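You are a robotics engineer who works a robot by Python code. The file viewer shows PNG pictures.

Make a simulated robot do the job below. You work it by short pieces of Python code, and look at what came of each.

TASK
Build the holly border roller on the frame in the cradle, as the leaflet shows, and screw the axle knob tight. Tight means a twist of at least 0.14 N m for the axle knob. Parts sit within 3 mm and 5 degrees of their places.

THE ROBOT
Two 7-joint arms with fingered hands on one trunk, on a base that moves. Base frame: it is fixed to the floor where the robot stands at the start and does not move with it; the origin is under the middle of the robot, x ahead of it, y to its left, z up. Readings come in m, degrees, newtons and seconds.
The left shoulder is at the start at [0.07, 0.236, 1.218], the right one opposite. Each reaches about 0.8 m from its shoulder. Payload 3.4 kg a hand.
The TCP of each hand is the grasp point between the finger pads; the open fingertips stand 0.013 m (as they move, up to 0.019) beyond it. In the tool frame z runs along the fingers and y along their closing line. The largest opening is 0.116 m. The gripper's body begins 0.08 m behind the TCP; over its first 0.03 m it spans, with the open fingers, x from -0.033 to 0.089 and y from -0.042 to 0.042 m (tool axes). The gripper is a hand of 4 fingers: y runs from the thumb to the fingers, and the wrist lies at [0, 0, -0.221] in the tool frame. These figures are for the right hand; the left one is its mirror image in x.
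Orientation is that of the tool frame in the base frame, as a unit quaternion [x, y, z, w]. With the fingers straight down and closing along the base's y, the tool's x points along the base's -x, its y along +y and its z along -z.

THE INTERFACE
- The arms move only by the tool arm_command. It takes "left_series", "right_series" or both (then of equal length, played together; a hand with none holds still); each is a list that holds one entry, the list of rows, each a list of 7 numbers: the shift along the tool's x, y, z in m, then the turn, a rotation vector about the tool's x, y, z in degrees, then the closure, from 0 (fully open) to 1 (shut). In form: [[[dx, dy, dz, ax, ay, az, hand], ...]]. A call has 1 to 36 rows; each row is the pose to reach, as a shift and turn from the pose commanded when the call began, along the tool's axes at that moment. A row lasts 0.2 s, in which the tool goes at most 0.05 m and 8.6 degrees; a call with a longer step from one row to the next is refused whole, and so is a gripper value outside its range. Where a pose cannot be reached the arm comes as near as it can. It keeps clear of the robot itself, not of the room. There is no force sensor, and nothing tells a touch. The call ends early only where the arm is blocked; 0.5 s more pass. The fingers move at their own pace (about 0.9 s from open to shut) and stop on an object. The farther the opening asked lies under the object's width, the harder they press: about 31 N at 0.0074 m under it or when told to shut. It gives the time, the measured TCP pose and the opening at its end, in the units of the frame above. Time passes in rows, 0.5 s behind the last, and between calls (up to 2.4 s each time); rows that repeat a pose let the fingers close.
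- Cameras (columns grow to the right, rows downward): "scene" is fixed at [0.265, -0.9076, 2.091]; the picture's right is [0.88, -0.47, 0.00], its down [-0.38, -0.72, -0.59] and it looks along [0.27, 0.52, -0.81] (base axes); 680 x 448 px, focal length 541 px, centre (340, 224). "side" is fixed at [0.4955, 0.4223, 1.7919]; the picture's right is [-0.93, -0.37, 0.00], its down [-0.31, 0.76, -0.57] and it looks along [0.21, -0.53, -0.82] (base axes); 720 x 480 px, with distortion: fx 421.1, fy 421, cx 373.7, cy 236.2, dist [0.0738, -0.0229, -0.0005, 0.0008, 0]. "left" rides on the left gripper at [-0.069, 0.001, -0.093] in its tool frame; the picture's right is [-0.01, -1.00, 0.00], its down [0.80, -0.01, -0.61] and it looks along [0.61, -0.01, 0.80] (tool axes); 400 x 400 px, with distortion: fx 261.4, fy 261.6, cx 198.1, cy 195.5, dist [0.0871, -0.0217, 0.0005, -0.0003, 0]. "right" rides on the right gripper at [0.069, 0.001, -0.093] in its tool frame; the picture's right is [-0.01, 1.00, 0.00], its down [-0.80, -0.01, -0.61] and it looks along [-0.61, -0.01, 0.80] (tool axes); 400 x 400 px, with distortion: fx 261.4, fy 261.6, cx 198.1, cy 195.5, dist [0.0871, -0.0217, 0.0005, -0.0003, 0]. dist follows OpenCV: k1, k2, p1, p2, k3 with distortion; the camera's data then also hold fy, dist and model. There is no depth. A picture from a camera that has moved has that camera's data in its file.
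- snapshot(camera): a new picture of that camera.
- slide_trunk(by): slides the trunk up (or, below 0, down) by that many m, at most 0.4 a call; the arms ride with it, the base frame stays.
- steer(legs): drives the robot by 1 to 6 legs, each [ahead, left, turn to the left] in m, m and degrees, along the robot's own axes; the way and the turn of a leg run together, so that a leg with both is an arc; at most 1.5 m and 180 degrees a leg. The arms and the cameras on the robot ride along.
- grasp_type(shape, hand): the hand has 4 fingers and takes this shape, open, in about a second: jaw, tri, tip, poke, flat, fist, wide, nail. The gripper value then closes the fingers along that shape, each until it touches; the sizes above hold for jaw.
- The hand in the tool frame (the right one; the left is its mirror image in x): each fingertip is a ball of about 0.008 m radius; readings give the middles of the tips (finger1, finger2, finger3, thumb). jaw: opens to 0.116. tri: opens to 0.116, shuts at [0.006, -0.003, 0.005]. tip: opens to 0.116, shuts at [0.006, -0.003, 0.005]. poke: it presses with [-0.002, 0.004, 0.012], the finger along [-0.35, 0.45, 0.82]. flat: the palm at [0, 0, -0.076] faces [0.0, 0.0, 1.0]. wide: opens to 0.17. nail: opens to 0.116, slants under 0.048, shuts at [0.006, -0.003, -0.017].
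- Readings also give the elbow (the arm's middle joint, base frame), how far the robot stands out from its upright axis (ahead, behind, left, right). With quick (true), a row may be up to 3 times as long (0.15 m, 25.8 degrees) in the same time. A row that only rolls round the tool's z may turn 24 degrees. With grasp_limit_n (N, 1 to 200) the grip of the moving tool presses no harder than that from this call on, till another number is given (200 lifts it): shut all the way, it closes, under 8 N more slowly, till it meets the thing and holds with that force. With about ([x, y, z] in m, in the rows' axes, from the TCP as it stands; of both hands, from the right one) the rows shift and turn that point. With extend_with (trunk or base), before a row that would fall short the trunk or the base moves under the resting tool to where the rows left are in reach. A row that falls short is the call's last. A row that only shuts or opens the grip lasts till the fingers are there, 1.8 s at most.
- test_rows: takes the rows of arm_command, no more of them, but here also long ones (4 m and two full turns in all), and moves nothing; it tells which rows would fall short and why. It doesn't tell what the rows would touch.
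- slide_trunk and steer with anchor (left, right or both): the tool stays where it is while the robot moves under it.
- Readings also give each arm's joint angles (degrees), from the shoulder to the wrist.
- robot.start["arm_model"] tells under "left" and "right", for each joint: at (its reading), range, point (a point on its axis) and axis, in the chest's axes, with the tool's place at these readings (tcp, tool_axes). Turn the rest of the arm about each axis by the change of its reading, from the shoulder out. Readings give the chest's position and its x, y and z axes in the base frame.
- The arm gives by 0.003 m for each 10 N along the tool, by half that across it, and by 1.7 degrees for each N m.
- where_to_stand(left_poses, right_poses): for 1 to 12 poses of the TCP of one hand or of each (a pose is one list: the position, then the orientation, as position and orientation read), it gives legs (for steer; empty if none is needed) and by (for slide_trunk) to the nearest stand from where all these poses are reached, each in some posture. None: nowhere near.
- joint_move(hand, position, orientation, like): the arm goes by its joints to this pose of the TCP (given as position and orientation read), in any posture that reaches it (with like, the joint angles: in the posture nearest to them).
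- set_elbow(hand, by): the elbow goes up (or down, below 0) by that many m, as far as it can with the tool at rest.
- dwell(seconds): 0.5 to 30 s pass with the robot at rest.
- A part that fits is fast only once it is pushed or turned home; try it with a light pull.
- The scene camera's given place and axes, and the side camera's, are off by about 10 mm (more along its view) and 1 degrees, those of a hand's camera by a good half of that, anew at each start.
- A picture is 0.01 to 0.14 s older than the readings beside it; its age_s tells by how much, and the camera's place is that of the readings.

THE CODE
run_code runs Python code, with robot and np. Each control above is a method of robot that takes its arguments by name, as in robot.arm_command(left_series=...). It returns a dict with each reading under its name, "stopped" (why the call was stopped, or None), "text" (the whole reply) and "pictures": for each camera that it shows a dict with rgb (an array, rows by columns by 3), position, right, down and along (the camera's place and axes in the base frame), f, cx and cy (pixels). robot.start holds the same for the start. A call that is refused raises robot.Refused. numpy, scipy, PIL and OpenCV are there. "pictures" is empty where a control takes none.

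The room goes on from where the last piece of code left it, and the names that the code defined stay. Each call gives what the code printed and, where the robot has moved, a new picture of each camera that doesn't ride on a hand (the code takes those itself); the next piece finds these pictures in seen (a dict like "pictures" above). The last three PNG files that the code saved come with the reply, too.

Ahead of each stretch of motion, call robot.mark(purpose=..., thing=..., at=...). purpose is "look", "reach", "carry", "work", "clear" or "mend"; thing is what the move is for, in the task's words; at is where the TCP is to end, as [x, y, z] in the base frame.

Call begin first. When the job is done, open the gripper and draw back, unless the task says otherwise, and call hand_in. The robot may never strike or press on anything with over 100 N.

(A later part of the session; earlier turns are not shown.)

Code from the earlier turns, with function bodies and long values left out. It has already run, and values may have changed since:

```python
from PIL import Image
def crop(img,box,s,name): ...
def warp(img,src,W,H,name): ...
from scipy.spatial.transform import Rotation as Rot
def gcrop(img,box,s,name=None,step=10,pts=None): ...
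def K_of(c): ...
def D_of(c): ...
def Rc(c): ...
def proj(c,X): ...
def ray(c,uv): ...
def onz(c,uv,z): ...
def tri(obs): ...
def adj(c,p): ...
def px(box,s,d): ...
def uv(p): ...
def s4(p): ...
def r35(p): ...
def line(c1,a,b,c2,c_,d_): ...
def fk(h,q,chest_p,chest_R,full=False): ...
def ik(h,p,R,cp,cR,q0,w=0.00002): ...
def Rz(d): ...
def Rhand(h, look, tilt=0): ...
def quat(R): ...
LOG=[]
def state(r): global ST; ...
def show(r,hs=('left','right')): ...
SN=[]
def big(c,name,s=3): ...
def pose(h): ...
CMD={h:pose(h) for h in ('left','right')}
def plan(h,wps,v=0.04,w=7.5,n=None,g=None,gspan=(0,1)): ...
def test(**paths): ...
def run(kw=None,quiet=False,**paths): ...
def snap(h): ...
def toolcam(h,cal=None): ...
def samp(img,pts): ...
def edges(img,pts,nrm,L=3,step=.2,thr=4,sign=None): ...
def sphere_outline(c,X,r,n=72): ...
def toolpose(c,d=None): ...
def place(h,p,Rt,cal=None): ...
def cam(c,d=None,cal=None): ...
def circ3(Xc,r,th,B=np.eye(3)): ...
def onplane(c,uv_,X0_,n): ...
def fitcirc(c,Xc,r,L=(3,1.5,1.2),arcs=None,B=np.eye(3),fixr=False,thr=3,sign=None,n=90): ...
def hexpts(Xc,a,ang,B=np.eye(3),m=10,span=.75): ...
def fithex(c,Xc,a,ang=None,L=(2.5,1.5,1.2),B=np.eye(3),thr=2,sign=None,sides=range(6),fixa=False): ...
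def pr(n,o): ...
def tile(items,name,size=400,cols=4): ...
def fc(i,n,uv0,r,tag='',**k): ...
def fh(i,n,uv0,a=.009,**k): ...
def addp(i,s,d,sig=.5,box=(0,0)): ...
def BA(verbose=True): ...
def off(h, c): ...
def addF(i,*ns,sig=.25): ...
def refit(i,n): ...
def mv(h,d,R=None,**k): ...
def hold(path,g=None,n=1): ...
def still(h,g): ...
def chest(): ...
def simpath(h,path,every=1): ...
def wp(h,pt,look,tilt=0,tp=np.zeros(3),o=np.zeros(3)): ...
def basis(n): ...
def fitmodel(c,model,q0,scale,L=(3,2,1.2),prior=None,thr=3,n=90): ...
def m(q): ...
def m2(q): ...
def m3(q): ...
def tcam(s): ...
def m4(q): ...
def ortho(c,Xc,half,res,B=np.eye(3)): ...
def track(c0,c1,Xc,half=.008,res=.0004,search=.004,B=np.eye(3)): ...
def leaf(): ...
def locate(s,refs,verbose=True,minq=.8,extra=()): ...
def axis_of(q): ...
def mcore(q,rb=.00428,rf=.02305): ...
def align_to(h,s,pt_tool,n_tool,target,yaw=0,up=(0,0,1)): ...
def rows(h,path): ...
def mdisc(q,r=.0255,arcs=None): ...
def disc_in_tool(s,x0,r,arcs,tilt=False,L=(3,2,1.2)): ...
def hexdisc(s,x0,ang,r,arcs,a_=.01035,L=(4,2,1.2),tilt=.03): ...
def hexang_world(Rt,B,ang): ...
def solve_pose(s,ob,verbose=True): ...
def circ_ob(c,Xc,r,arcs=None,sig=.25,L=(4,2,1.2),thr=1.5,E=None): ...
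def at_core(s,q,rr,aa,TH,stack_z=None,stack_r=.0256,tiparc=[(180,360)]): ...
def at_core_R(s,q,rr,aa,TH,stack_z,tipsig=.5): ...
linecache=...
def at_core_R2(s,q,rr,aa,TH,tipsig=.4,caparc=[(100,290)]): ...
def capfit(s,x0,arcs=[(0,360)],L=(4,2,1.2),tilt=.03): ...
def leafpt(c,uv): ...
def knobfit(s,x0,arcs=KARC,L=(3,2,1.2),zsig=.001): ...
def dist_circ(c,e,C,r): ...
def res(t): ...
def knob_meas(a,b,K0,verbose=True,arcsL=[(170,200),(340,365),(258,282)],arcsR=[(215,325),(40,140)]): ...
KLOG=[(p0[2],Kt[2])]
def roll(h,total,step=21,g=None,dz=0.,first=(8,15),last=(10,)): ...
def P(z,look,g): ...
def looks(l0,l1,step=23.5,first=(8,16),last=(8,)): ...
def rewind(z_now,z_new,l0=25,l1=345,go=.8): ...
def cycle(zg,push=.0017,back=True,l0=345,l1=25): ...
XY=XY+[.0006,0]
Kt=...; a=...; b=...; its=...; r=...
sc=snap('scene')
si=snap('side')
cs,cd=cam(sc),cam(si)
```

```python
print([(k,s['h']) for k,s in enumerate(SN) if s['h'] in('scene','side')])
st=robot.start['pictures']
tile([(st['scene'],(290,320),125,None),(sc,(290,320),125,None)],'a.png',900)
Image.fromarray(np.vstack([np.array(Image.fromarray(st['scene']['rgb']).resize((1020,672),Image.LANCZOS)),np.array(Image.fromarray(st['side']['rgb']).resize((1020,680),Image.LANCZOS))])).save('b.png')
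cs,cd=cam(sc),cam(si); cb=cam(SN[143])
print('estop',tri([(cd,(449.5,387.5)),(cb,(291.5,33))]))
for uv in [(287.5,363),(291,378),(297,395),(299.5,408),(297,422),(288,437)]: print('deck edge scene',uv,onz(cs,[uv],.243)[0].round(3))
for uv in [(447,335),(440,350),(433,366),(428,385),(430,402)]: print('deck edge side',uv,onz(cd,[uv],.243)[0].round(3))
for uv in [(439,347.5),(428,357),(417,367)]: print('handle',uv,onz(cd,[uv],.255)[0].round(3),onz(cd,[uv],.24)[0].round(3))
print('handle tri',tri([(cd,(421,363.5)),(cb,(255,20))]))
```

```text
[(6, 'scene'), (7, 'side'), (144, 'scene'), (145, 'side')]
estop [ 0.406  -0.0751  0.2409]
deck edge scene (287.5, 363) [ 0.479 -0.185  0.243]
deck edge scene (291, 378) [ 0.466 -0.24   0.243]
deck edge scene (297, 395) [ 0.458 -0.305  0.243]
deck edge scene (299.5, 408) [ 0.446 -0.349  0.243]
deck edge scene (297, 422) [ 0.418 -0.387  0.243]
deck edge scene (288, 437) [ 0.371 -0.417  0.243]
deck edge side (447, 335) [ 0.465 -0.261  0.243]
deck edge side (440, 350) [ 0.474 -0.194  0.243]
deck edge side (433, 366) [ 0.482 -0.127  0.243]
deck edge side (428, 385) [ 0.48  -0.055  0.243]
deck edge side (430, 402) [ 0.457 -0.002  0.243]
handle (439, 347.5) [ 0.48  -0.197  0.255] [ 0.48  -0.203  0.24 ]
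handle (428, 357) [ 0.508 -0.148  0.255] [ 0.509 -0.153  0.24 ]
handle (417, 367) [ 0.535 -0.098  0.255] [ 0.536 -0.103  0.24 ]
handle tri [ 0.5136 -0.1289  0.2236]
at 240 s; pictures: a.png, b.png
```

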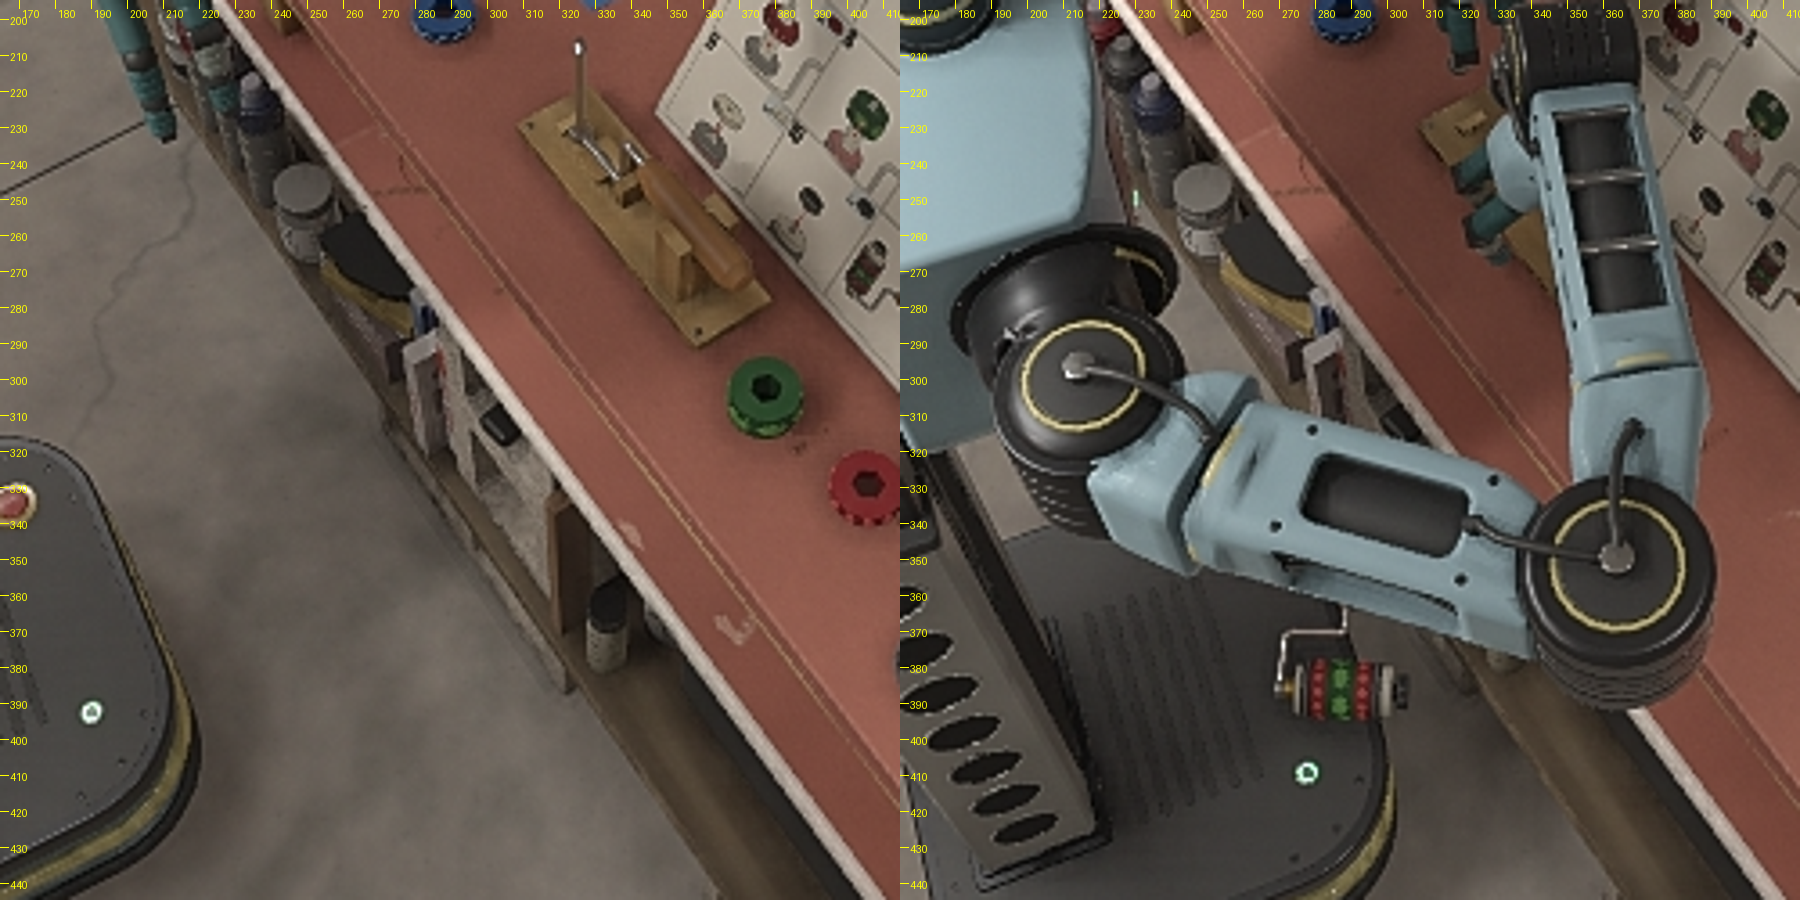

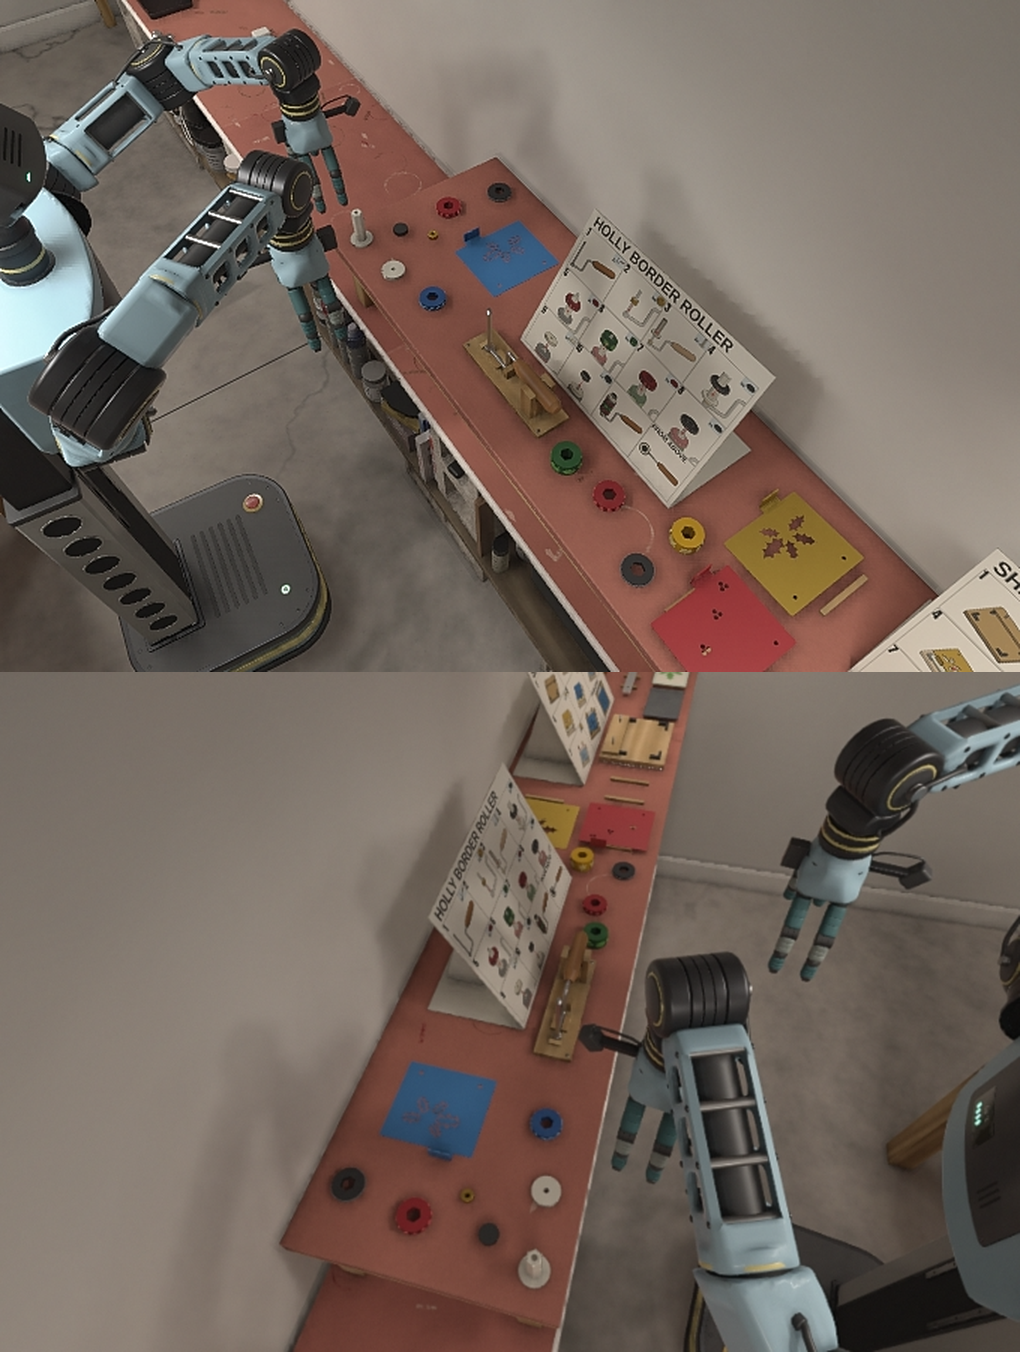

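```python
print('bench leg foot',onz(cs,[(322,387)],0).round(3), 'other',onz(cs,[(270,313),(296,349)],0).round(3))
for z in (.72,.76,.80): print('white edge',z,onz(cs,[(250,222),(320,312),(400,425)],z).round(3).tolist(),onz(cd,[(420,338),(395,470),(461,140)],z).round(3).tolist())
print('riser edge',onz(cs,[(220,156),(320,290),(400,405)],.859).round(3).tolist(),onz(cd,[(394,462)],.859).round(3))
print('wood leg',onz(cs,[(34,349),(20,357)],0).round(3),onz(cd,[(640,350),(630,335)],0).round(3))
G0=np.array([.451,-.2695,.268])
def quat(R): return [float(x) for x in Rot.from_matrix(R).as_quat()]
for h in ('left','right'):
    for look in (152,332):
        R=Rhand(h,look)
        try: print(h,look,robot.where_to_stand(**{h+'_poses':[[*map(float,G0),*quat(R)]]})['text'])
        except Exception as ex: print(h,look,ex)
```

```text
bench leg foot [[ 0.584 -0.242  0.   ]] other [[ 0.536  0.151  0.   ]
 [ 0.563 -0.05   0.   ]]
white edge 0.72 [[0.52, 0.107, 0.72], [0.57, -0.281, 0.72], [0.603, -0.654, 0.72]] [[0.539, -0.018, 0.72], [0.501, 0.293, 0.72], [0.629, -0.805, 0.72]]
white edge 0.76 [[0.512, 0.077, 0.76], [0.561, -0.299, 0.76], [0.593, -0.661, 0.76]] [[0.538, -0.002, 0.76], [0.501, 0.298, 0.76], [0.624, -0.76, 0.76]]
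white edge 0.8 [[0.505, 0.047, 0.8], [0.553, -0.318, 0.8], [0.583, -0.669, 0.8]] [[0.536, 0.014, 0.8], [0.501, 0.303, 0.8], [0.619, -0.714, 0.8]]
riser edge [[0.512, 0.287, 0.859], [0.569, -0.288, 0.859], [0.593, -0.643, 0.859]] [[0.507 0.298 0.859]]
wood leg [[-0.383  0.458  0.   ]
 [-0.439  0.449  0.   ]] [[-0.318 -0.604  0.   ]
 [-0.278 -0.66   0.   ]]
left 152 legs: []
by: -0.4
left 332 legs: []
by: -0.4
right 152 legs: []
by: -0.4
right 332 legs: []
by: -0.4
at 240 s; pictures: scene, side
```

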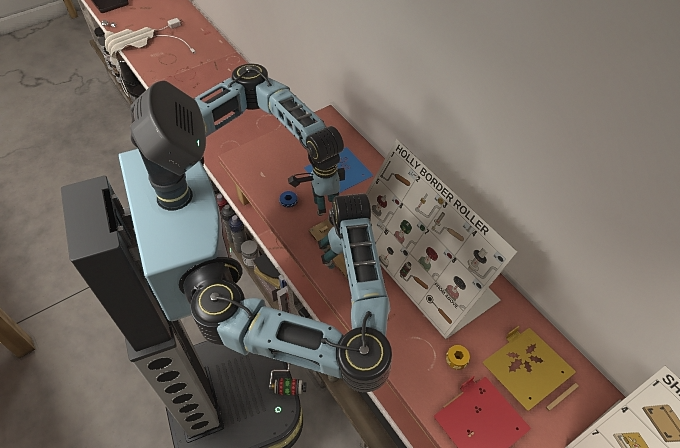

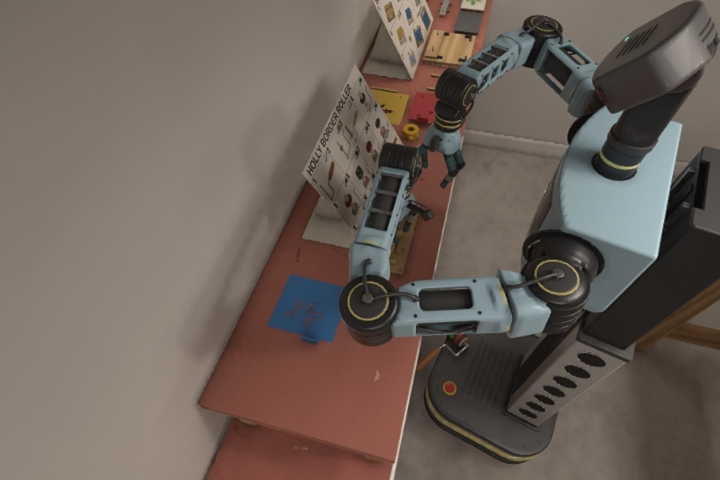

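```python
for L_ in LOG[:6]: print(L_['t'],L_['robot x, y, heading'],L_['stopped'])
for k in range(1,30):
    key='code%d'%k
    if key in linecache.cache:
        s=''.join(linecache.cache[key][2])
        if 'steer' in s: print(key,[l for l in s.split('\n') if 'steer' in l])
av=np.array([.88,-.47,0]); 
for tilt in (-15,):
    R=Rhand('left',152,tilt); print(R.round(2))
    ps=[[*map(float,G0-R[:,2]*d),*quat(R)] for d in (0,.06)]+[[*map(float,G0+[0,0,.23]),*quat(R)]]
    print(robot.where_to_stand(left_poses=ps)['text']); print(robot.where_to_stand(left_poses=ps[:1])['text'])
    cp,cR=chest()
    for by in (-.4,-.47,-.55):
        q0=np.array(ST['left_joint angles'],float); q0[6]=-30
        for d in (.3,.2,.1,0):
            q0,e_=ik('left',G0+[0,0,d],R,cp+[0,0,by],cR,q0); pts=fk('left',q0,cp+[0,0,by],cR,True)[2]
            print(by,d,q0.round(0),round(e_,4),'elbow',(cR.T@(pts[3]-cp-[0,0,by])).round(3),'wrist',(cR.T@(pts[5]-cp-[0,0,by])).round(3))
```

```text
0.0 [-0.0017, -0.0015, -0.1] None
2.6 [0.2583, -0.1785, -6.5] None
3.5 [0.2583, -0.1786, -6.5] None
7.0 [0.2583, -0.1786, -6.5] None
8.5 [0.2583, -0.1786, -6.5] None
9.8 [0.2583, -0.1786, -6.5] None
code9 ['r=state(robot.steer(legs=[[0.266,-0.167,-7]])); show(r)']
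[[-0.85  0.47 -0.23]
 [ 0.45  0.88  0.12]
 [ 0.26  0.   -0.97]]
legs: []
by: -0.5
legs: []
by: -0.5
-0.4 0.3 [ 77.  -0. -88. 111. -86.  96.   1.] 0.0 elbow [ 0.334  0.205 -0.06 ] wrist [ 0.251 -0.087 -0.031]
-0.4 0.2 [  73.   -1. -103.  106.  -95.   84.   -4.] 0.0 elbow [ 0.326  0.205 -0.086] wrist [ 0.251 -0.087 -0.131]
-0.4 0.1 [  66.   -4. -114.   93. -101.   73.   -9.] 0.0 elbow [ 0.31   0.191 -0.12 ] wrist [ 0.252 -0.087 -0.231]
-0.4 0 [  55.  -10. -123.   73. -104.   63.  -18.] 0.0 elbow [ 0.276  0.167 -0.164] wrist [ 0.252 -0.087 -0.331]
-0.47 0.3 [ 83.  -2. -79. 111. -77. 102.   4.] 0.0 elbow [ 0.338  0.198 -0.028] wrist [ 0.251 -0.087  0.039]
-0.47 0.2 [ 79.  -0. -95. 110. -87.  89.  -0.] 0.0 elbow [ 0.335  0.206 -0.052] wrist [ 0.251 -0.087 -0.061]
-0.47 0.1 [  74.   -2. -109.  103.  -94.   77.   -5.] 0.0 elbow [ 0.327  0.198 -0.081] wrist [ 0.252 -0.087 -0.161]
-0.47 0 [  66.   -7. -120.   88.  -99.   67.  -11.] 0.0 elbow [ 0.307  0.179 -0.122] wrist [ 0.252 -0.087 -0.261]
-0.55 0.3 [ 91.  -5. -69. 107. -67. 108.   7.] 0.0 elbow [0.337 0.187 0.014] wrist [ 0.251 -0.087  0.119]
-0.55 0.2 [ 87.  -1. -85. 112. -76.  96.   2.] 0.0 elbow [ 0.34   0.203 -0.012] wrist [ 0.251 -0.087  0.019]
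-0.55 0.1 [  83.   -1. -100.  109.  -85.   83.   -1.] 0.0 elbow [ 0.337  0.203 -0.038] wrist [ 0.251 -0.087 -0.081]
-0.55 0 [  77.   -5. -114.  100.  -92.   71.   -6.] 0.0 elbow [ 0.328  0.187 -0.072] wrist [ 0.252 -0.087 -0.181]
at 240 s; pictures: scene, side
```

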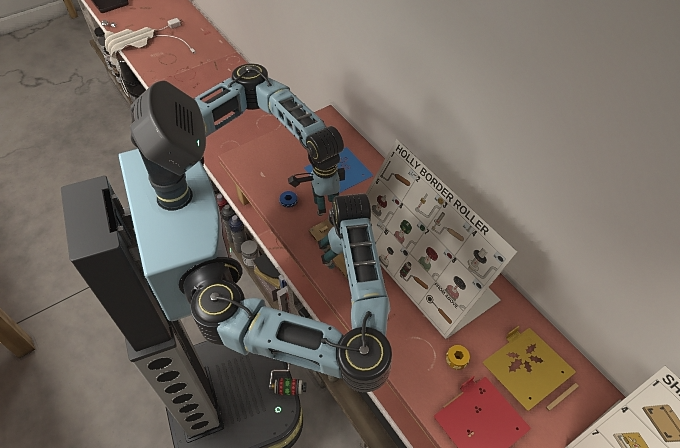

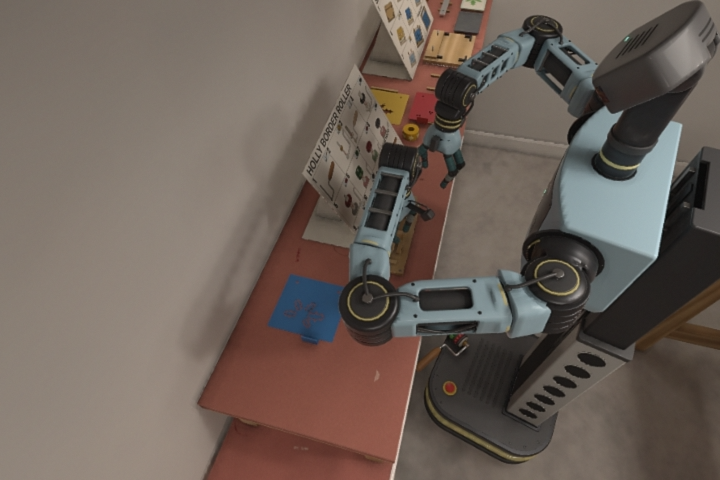

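```python
def sync():
    for h in ('left','right'):
        p_,R_=pose(h); CMD[h]=(p_.copy(),R_.copy())
def base(): 
    x,y,t=ST['robot x, y, heading']; return np.array([x,y,0.]),Rz(t)
B0=base(); RP0=dict(A=np.array([.385,-.2393,.2705]),B=np.array([.4151,-.1906,.2633]),C=np.array([.4668,-.2156,.2603]),G=np.array([.4512,-.2695,.268]),E=np.array([.535,-.10,.25]))
def ride(P_,B_=None):
    bp,bR=base(); B_=B_ or B0; return bp+bR@(B_[1].T@(P_-B_[0]))
CMD0={h:(CMD[h][0].copy(),CMD[h][1].copy()) for h in CMD}
robot.mark(purpose='mend',thing='roller fallen onto the base deck',at=[0.445,-0.113,0.999])
r=state(robot.steer(legs=[[-0.02,0,0]])); show(r)
sc2=snap('scene'); si2=snap('side'); Pp=np.array([ride(v) for v in RP0.values()])
tile([(sc2,(278,382),40,proj(cam(sc2),Pp)),(si2,(450,352),40,proj(cam(si2),Pp))],'a.png',800)
```

```text
t 240.8 stopped None base [0.2395, -0.1756, -6.7] chest [0.2395, -0.1793, 1.2136]
left [0.6423, -0.136, 0.9999] [0.991, -0.131, 0.0, 0.0] 0.0233 [83.7, 37.2, -82.1, 115.5, -92.8, 95.7, 159.3] elbow [0.5834, 0.1611, 1.1939]
right [0.6029, -0.3132, 1.0294] [-0.606, 0.791, 0.052, 0.07] 0.0578 [91.7, 47.8, -85.0, 124.7, -84.8, 84.4, 85.7] elbow [0.4659, -0.6259, 1.2224]
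at 241 s; pictures: scene, side, a.png
```

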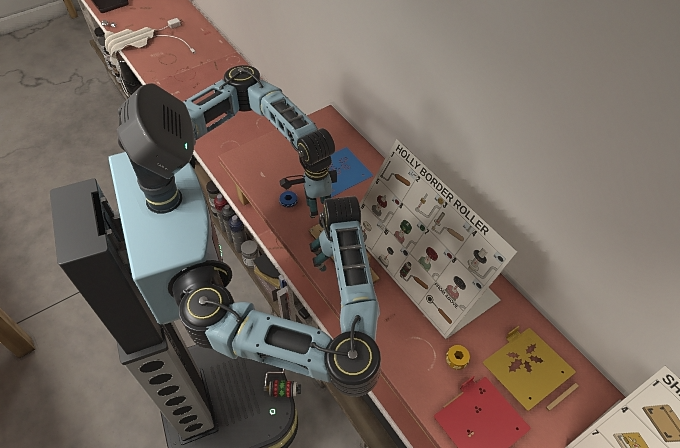

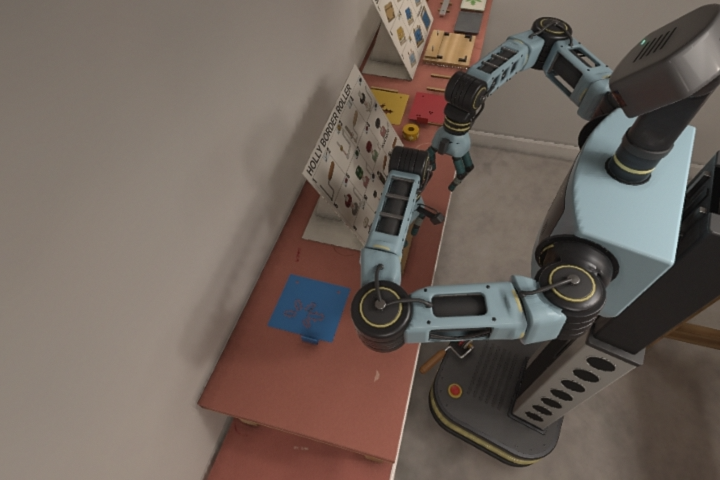

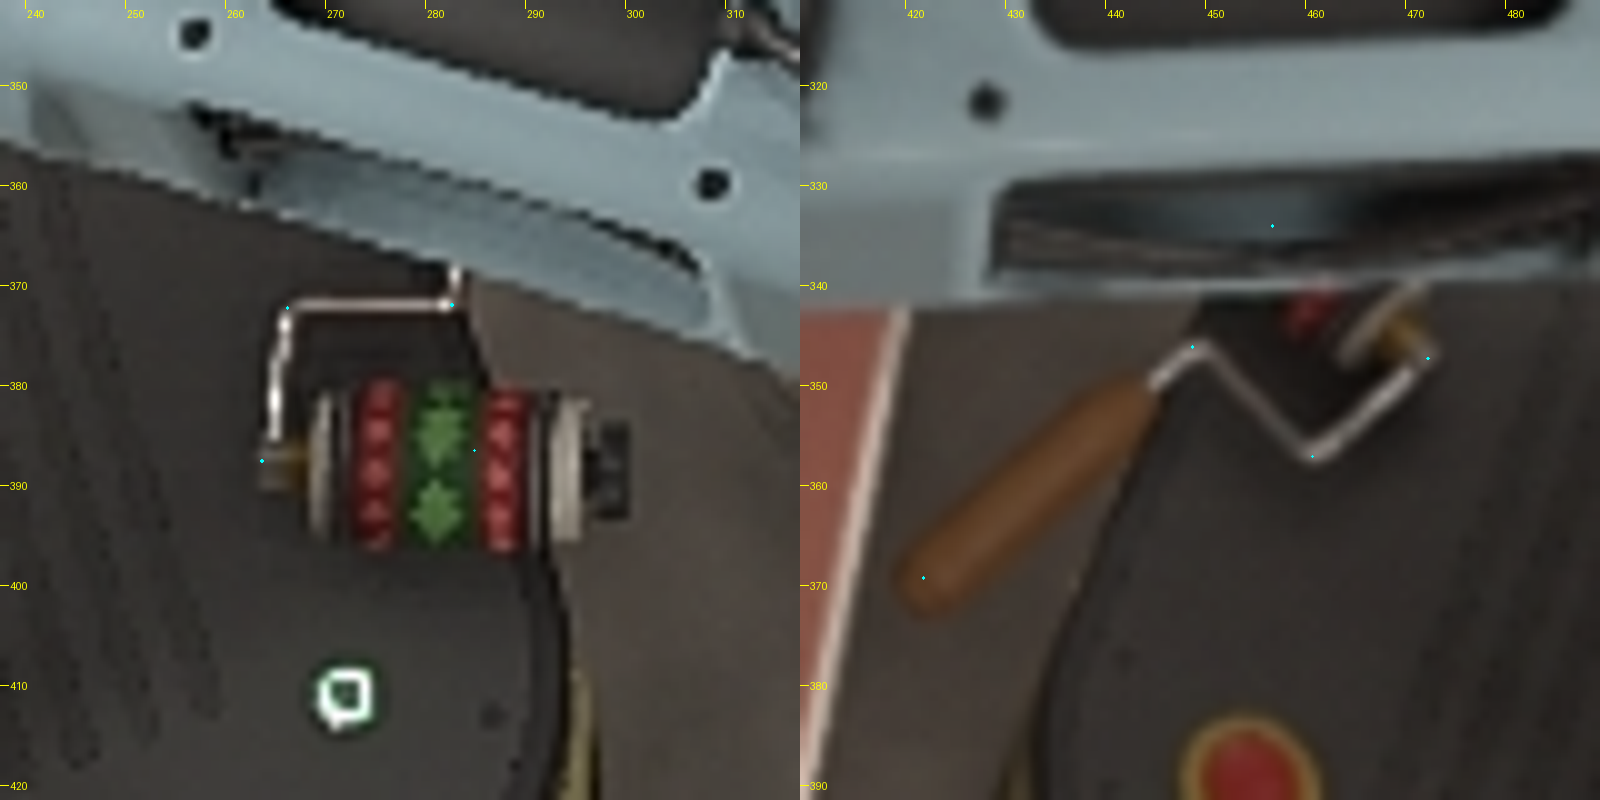

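```python
r=state(robot.steer(legs=[[-0.20,0,0]])); show(r)
sc2=snap('scene'); si2=snap('side'); Pp=np.array([ride(v) for v in RP0.values()]); print(Pp)
tile([(sc2,proj(cam(sc2),Pp[1])[0],50,proj(cam(sc2),Pp)),(si2,proj(cam(si2),Pp[2])[0],50,proj(cam(si2),Pp))],'a.png',800)
a=snap('left'); b=snap('right'); big(a,'b.png',2); big(b,'c.png',2)
```

```text
t 242.9 stopped None base [0.0356, -0.1554, -6.4] chest [0.0384, -0.1563, 1.2142]
left [0.4423, -0.1126, 0.9983] [0.991, -0.131, 0.0, 0.0] 0.0233 [83.7, 37.2, -82.1, 115.4, -92.8, 95.7, 159.3] elbow [0.3812, 0.1875, 1.1917]
right [0.4021, -0.2903, 1.0309] [-0.607, 0.79, 0.052, 0.07] 0.0578 [91.7, 47.7, -85.0, 124.7, -84.8, 84.4, 85.6] elbow [0.2628, -0.6044, 1.2208]
[[ 0.1624 -0.2159  0.2705]
 [ 0.1924 -0.1671  0.2633]
 [ 0.2442 -0.192   0.2603]
 [ 0.2287 -0.246   0.268 ]
 [ 0.3122 -0.0763  0.25  ]]
at 243 s; pictures: scene, side, a.png, b.png, c.png
```

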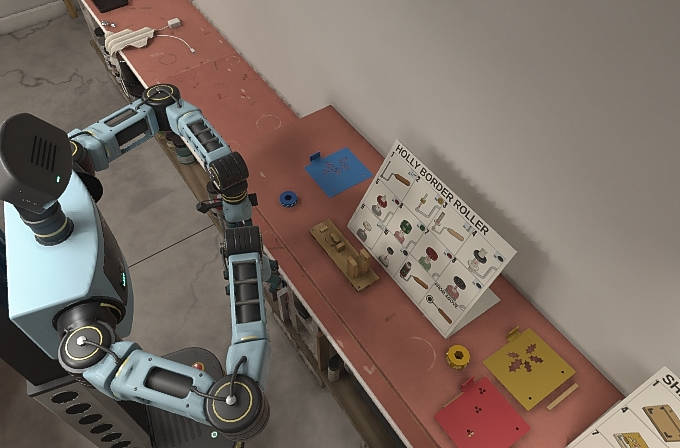

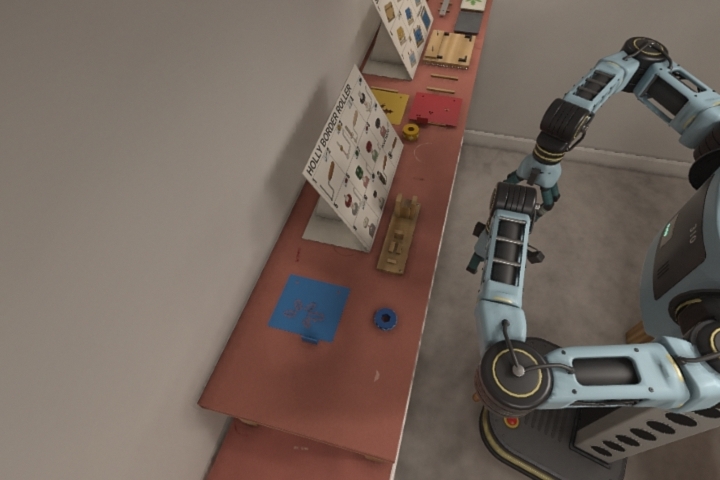

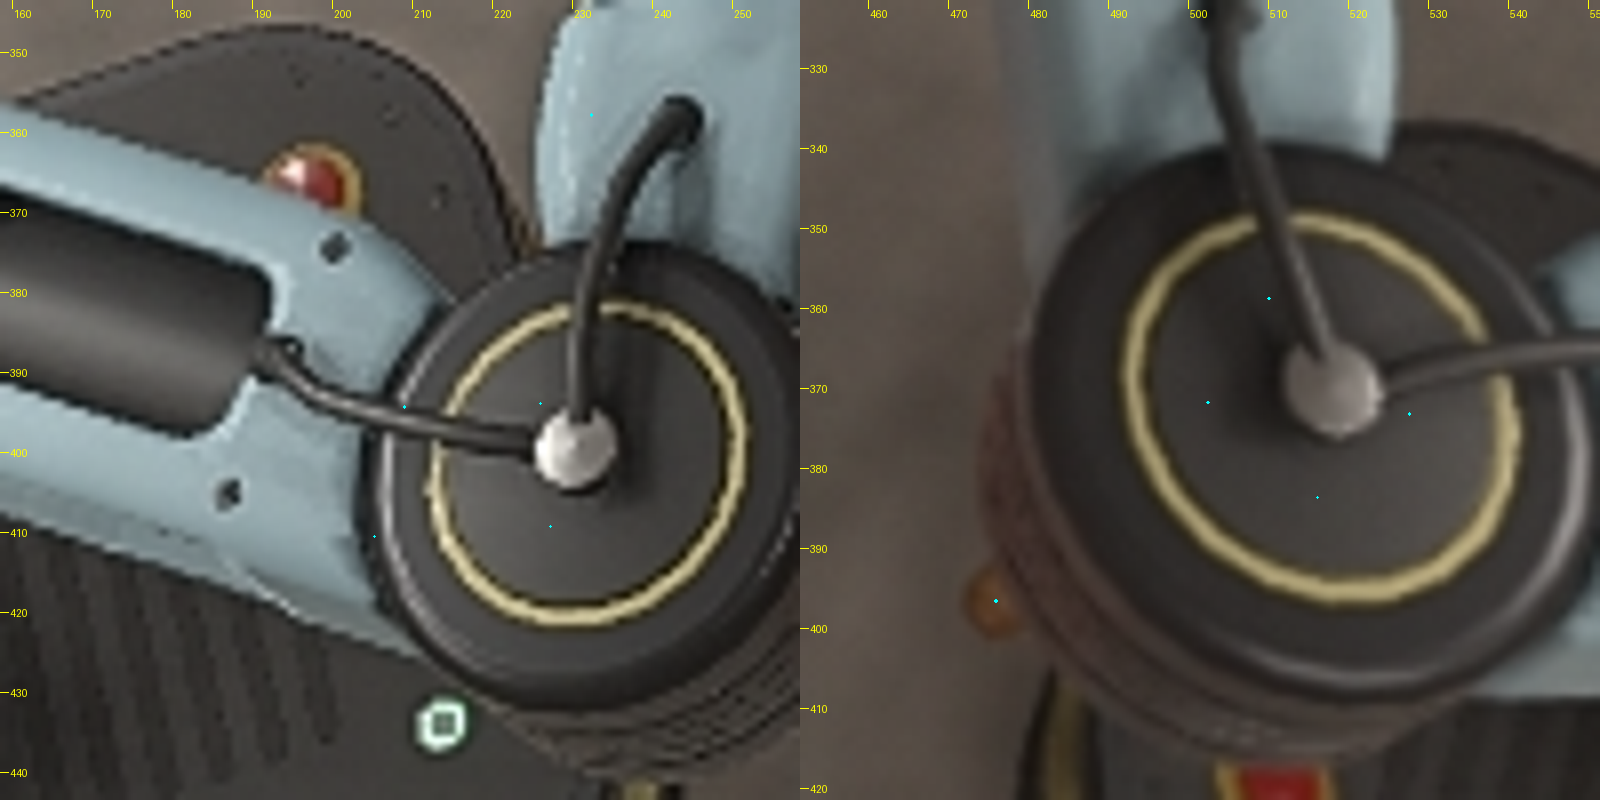

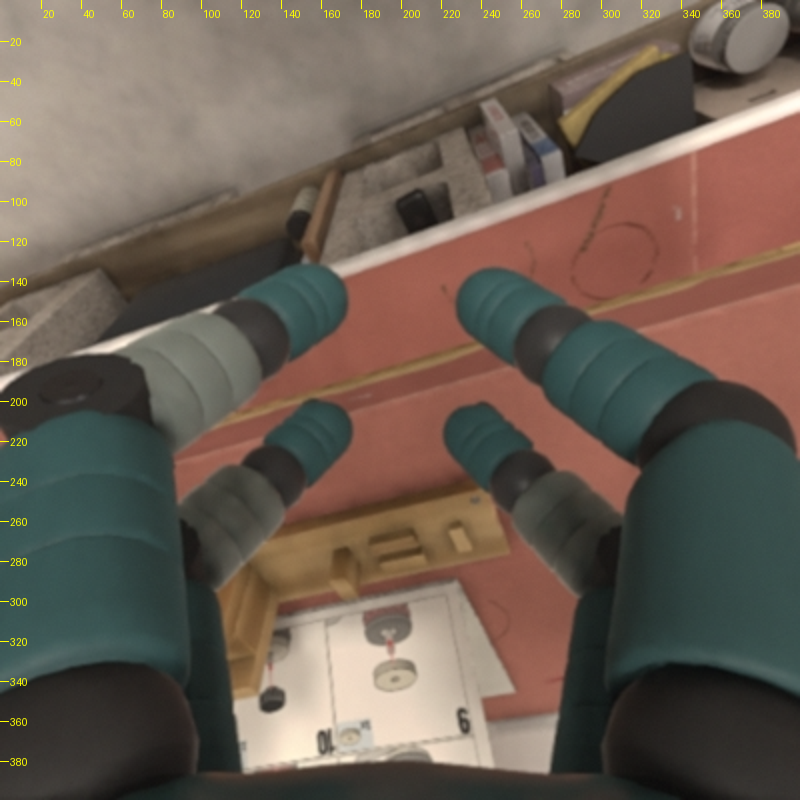

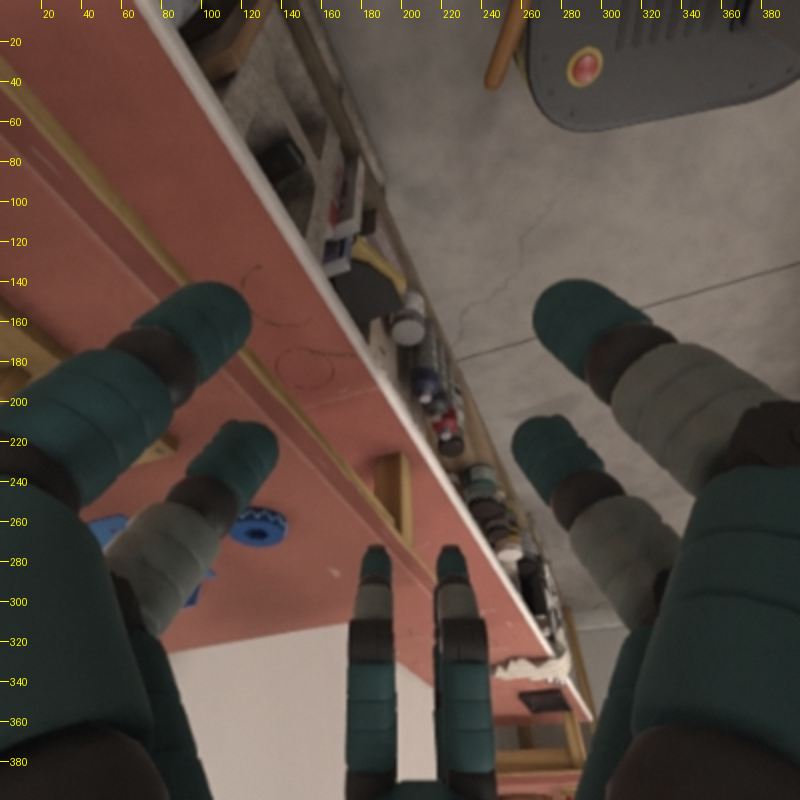

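```python
def rideCMD(Bold,Cold):
    bp,bR=base(); dR=bR@Bold[1].T
    for h in Cold: CMD[h]=(bp+dR@(Cold[h][0]-Bold[0]),dR@Cold[h][1])
rideCMD(B0,CMD0)
for h in CMD: print(h,(pose(h)[0]-CMD[h][0])*1e3)
Aw=ride(RP0['A']); aw=ride(RP0['C'])-ride(RP0['B']); aw[2]=0; aw/=np.linalg.norm(aw); print('axle az',np.degrees(np.arctan2(aw[1],aw[0])))
Gw=Aw+aw*.063; Gw[2]=.27; LKG=np.degrees(np.arctan2(-aw[1],-aw[0]))%360; RG=Rhand('left',LKG,-15); print(Gw,LKG)
up=np.array([0,0,1.])
for by in (.4,.47):
    pthL=plan('left',[wp('left',[.39,-.15,.97],290,-4),wp('left',[.31,-.21,.91],205,-11),(Gw-RG[:,2]*.15+up*by,RG)],g=.35,v=.04,w=8)
    pthR=plan('right',[wp('right',[.39,-.42,1.02],95,-5),wp('right',[.35,-.52,1.0],112,0)],v=.04)
    full=pthL+[(Gw-RG[:,2]*d+up*by,RG,.35) for d in (.07,0)]
    print(by,len(pthL),len(pthR),robot.test_rows(left_series=[rows('left',full)],right_series=[rows('right',pthR+[pthR[-1]]*(len(full)-len(pthR)))])['text'])
simpath('left',full,5); simpath('right',pthR,4)
```

```text
left [-1.8022  3.0105  1.2   ]
right [-0.4375  0.8598  0.9   ]
axle az -25.70650651676597
[ 0.2192 -0.2432  0.27  ] 154.29349348323402
0.4 25 7 every row is in reach
left fingertips at the last pose, as now bent (base frame): [[0.242, -0.23, 0.662], [0.209, -0.214, 0.672], [0.192, -0.249, 0.673], [0.224, -0.264, 0.662]]
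right fingertips at the last pose, as now bent (base frame): [[0.324, -0.549, 0.995], [0.309, -0.514, 0.994], [0.378, -0.486, 0.994], [0.392, -0.522, 0.994]]
0.47 25 7 every row is in reach
left fingertips at the last pose, as now bent (base frame): [[0.242, -0.23, 0.732], [0.209, -0.214, 0.742], [0.193, -0.249, 0.743], [0.224, -0.264, 0.732]]
right fingertips at the last pose, as now bent (base frame): [[0.324, -0.549, 0.995], [0.309, -0.514, 0.994], [0.378, -0.486, 0.994], [0.392, -0.522, 0.994]]
0 [ 83.  36. -83. 115. -94.  95. 156.] 0.0 elbow [0.382 0.181 1.191] wrist [ 0.439 -0.117  1.217]
5 [ 82.  34. -86. 121. -97.  90. 125.] 0.0 elbow [0.385 0.173 1.184] wrist [ 0.396 -0.131  1.197]
10 [ 80.  31. -89. 123. -99.  85.  90.] 0.0 elbow [0.388 0.159 1.17 ] wrist [ 0.372 -0.146  1.171]
15 [ 76.  24. -93. 119. -98.  82.  53.] 0.0 elbow [0.393 0.128 1.151] wrist [ 0.357 -0.174  1.139]
20 [ 73.  11. -95. 110. -96.  85.  18.] 0.0 elbow [0.394 0.068 1.131] wrist [ 0.335 -0.231  1.114]
25 [  66.   -2. -107.   97. -101.   80.   -7.] 0.0 elbow [0.371 0.008 1.095] wrist [ 0.287 -0.276  1.021]
26 [  61.   -4. -115.   90. -105.   72.   -8.] 0.0 elbow [0.355 0.001 1.071] wrist [ 0.271 -0.268  0.954]
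0 [ 91.  51. -85. 124. -84.  85.  79.] 0.0 elbow [ 0.249 -0.613  1.222] wrist [ 0.394 -0.346  1.248]
4 [ 90.  77. -86. 127. -85.  92.  31.] 0.0 elbow [ 0.14  -0.666  1.216] wrist [ 0.378 -0.477  1.234]
6 [ 88.  88. -87. 130. -89.  91.  14.] 0.0 elbow [ 0.086 -0.673  1.215] wrist [ 0.35  -0.52   1.221]
at 243 s; pictures: scene, side
```

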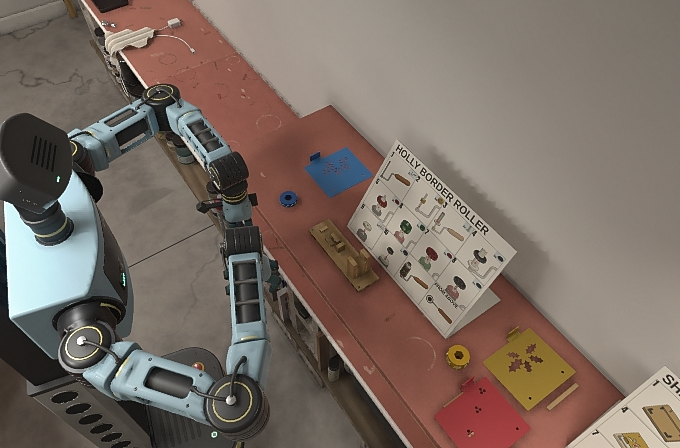

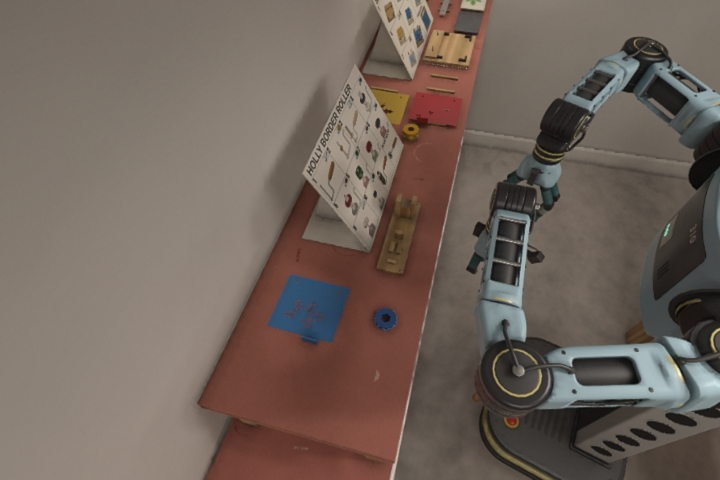

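```python
by=.4
pthL=plan('left',[wp('left',[.39,-.15,.97],290,-4),wp('left',[.31,-.21,.91],205,-11),(Gw-RG[:,2]*.15+up*by,RG)],g=.35,v=.04,w=8)
robot.mark(purpose='mend',thing='roller fallen onto the base deck',at=[float(x) for x in Gw])
r=run(left=pthL,right=pthR)
if not r['stopped'] and r['left_elbow'][0]<.44:
    z0=r['chest position'][2]
    r=state(robot.slide_trunk(by=-0.4)); show(r); dz=r['chest position'][2]-z0; print(dz)
    for h in CMD: CMD[h]=(CMD[h][0]+[0,0,-.4],CMD[h][1]); print(h,(pose(h)[0]-CMD[h][0])*1e3)
a=snap('left'); b=snap('right'); print(a['id'],b['id']); big(a,'a.png',2.5); big(b,'b.png',2.5)
```

```text
left rows 25 err mm [-2.7  3.5  1.3] deg [ 0.11  0.07 -0.19]
right rows 25 err mm [ 1.9 -0.  -1.1] deg [-0.   -0.   -0.24]
t 249.4 stopped None base [0.0356, -0.1554, -6.4] chest [0.0399, -0.157, 1.2133]
left [0.2515, -0.2565, 0.8162] [0.222, 0.966, 0.03, -0.128] 0.0742 [68.0, -2.1, -105.9, 95.5, -98.8, 80.3, -9.1] elbow [0.3756, 0.0073, 1.1031]
right [0.3519, -0.52, 0.9989] [0.828, -0.561, 0.0, 0.0] 0.0578 [85.4, 88.2, -83.6, 130.7, -89.0, 91.4, 14.3] elbow [0.0865, -0.6726, 1.2174]
t 254.6 stopped None base [0.0356, -0.1554, -6.4] chest [0.0389, -0.1566, 0.815]
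left [0.2504, -0.2571, 0.4169] [0.222, 0.966, 0.03, -0.128] 0.0742 [68.2, -2.1, -106.0, 95.6, -98.6, 80.1, -9.0] elbow [0.3753, 0.0042, 0.7041]
right [0.3515, -0.5192, 0.5998] [0.828, -0.56, 0.0, -0.001] 0.0578 [90.5, 88.2, -88.6, 130.6, -88.8, 91.3, 14.2] elbow [0.0859, -0.6747, 0.8133]
-0.3983000000000001
left [-3.751   2.9456  2.0111]
right [ 1.5  0.8 -0.2]
152 153
at 255 s; pictures: scene, side, a.png, b.png
```

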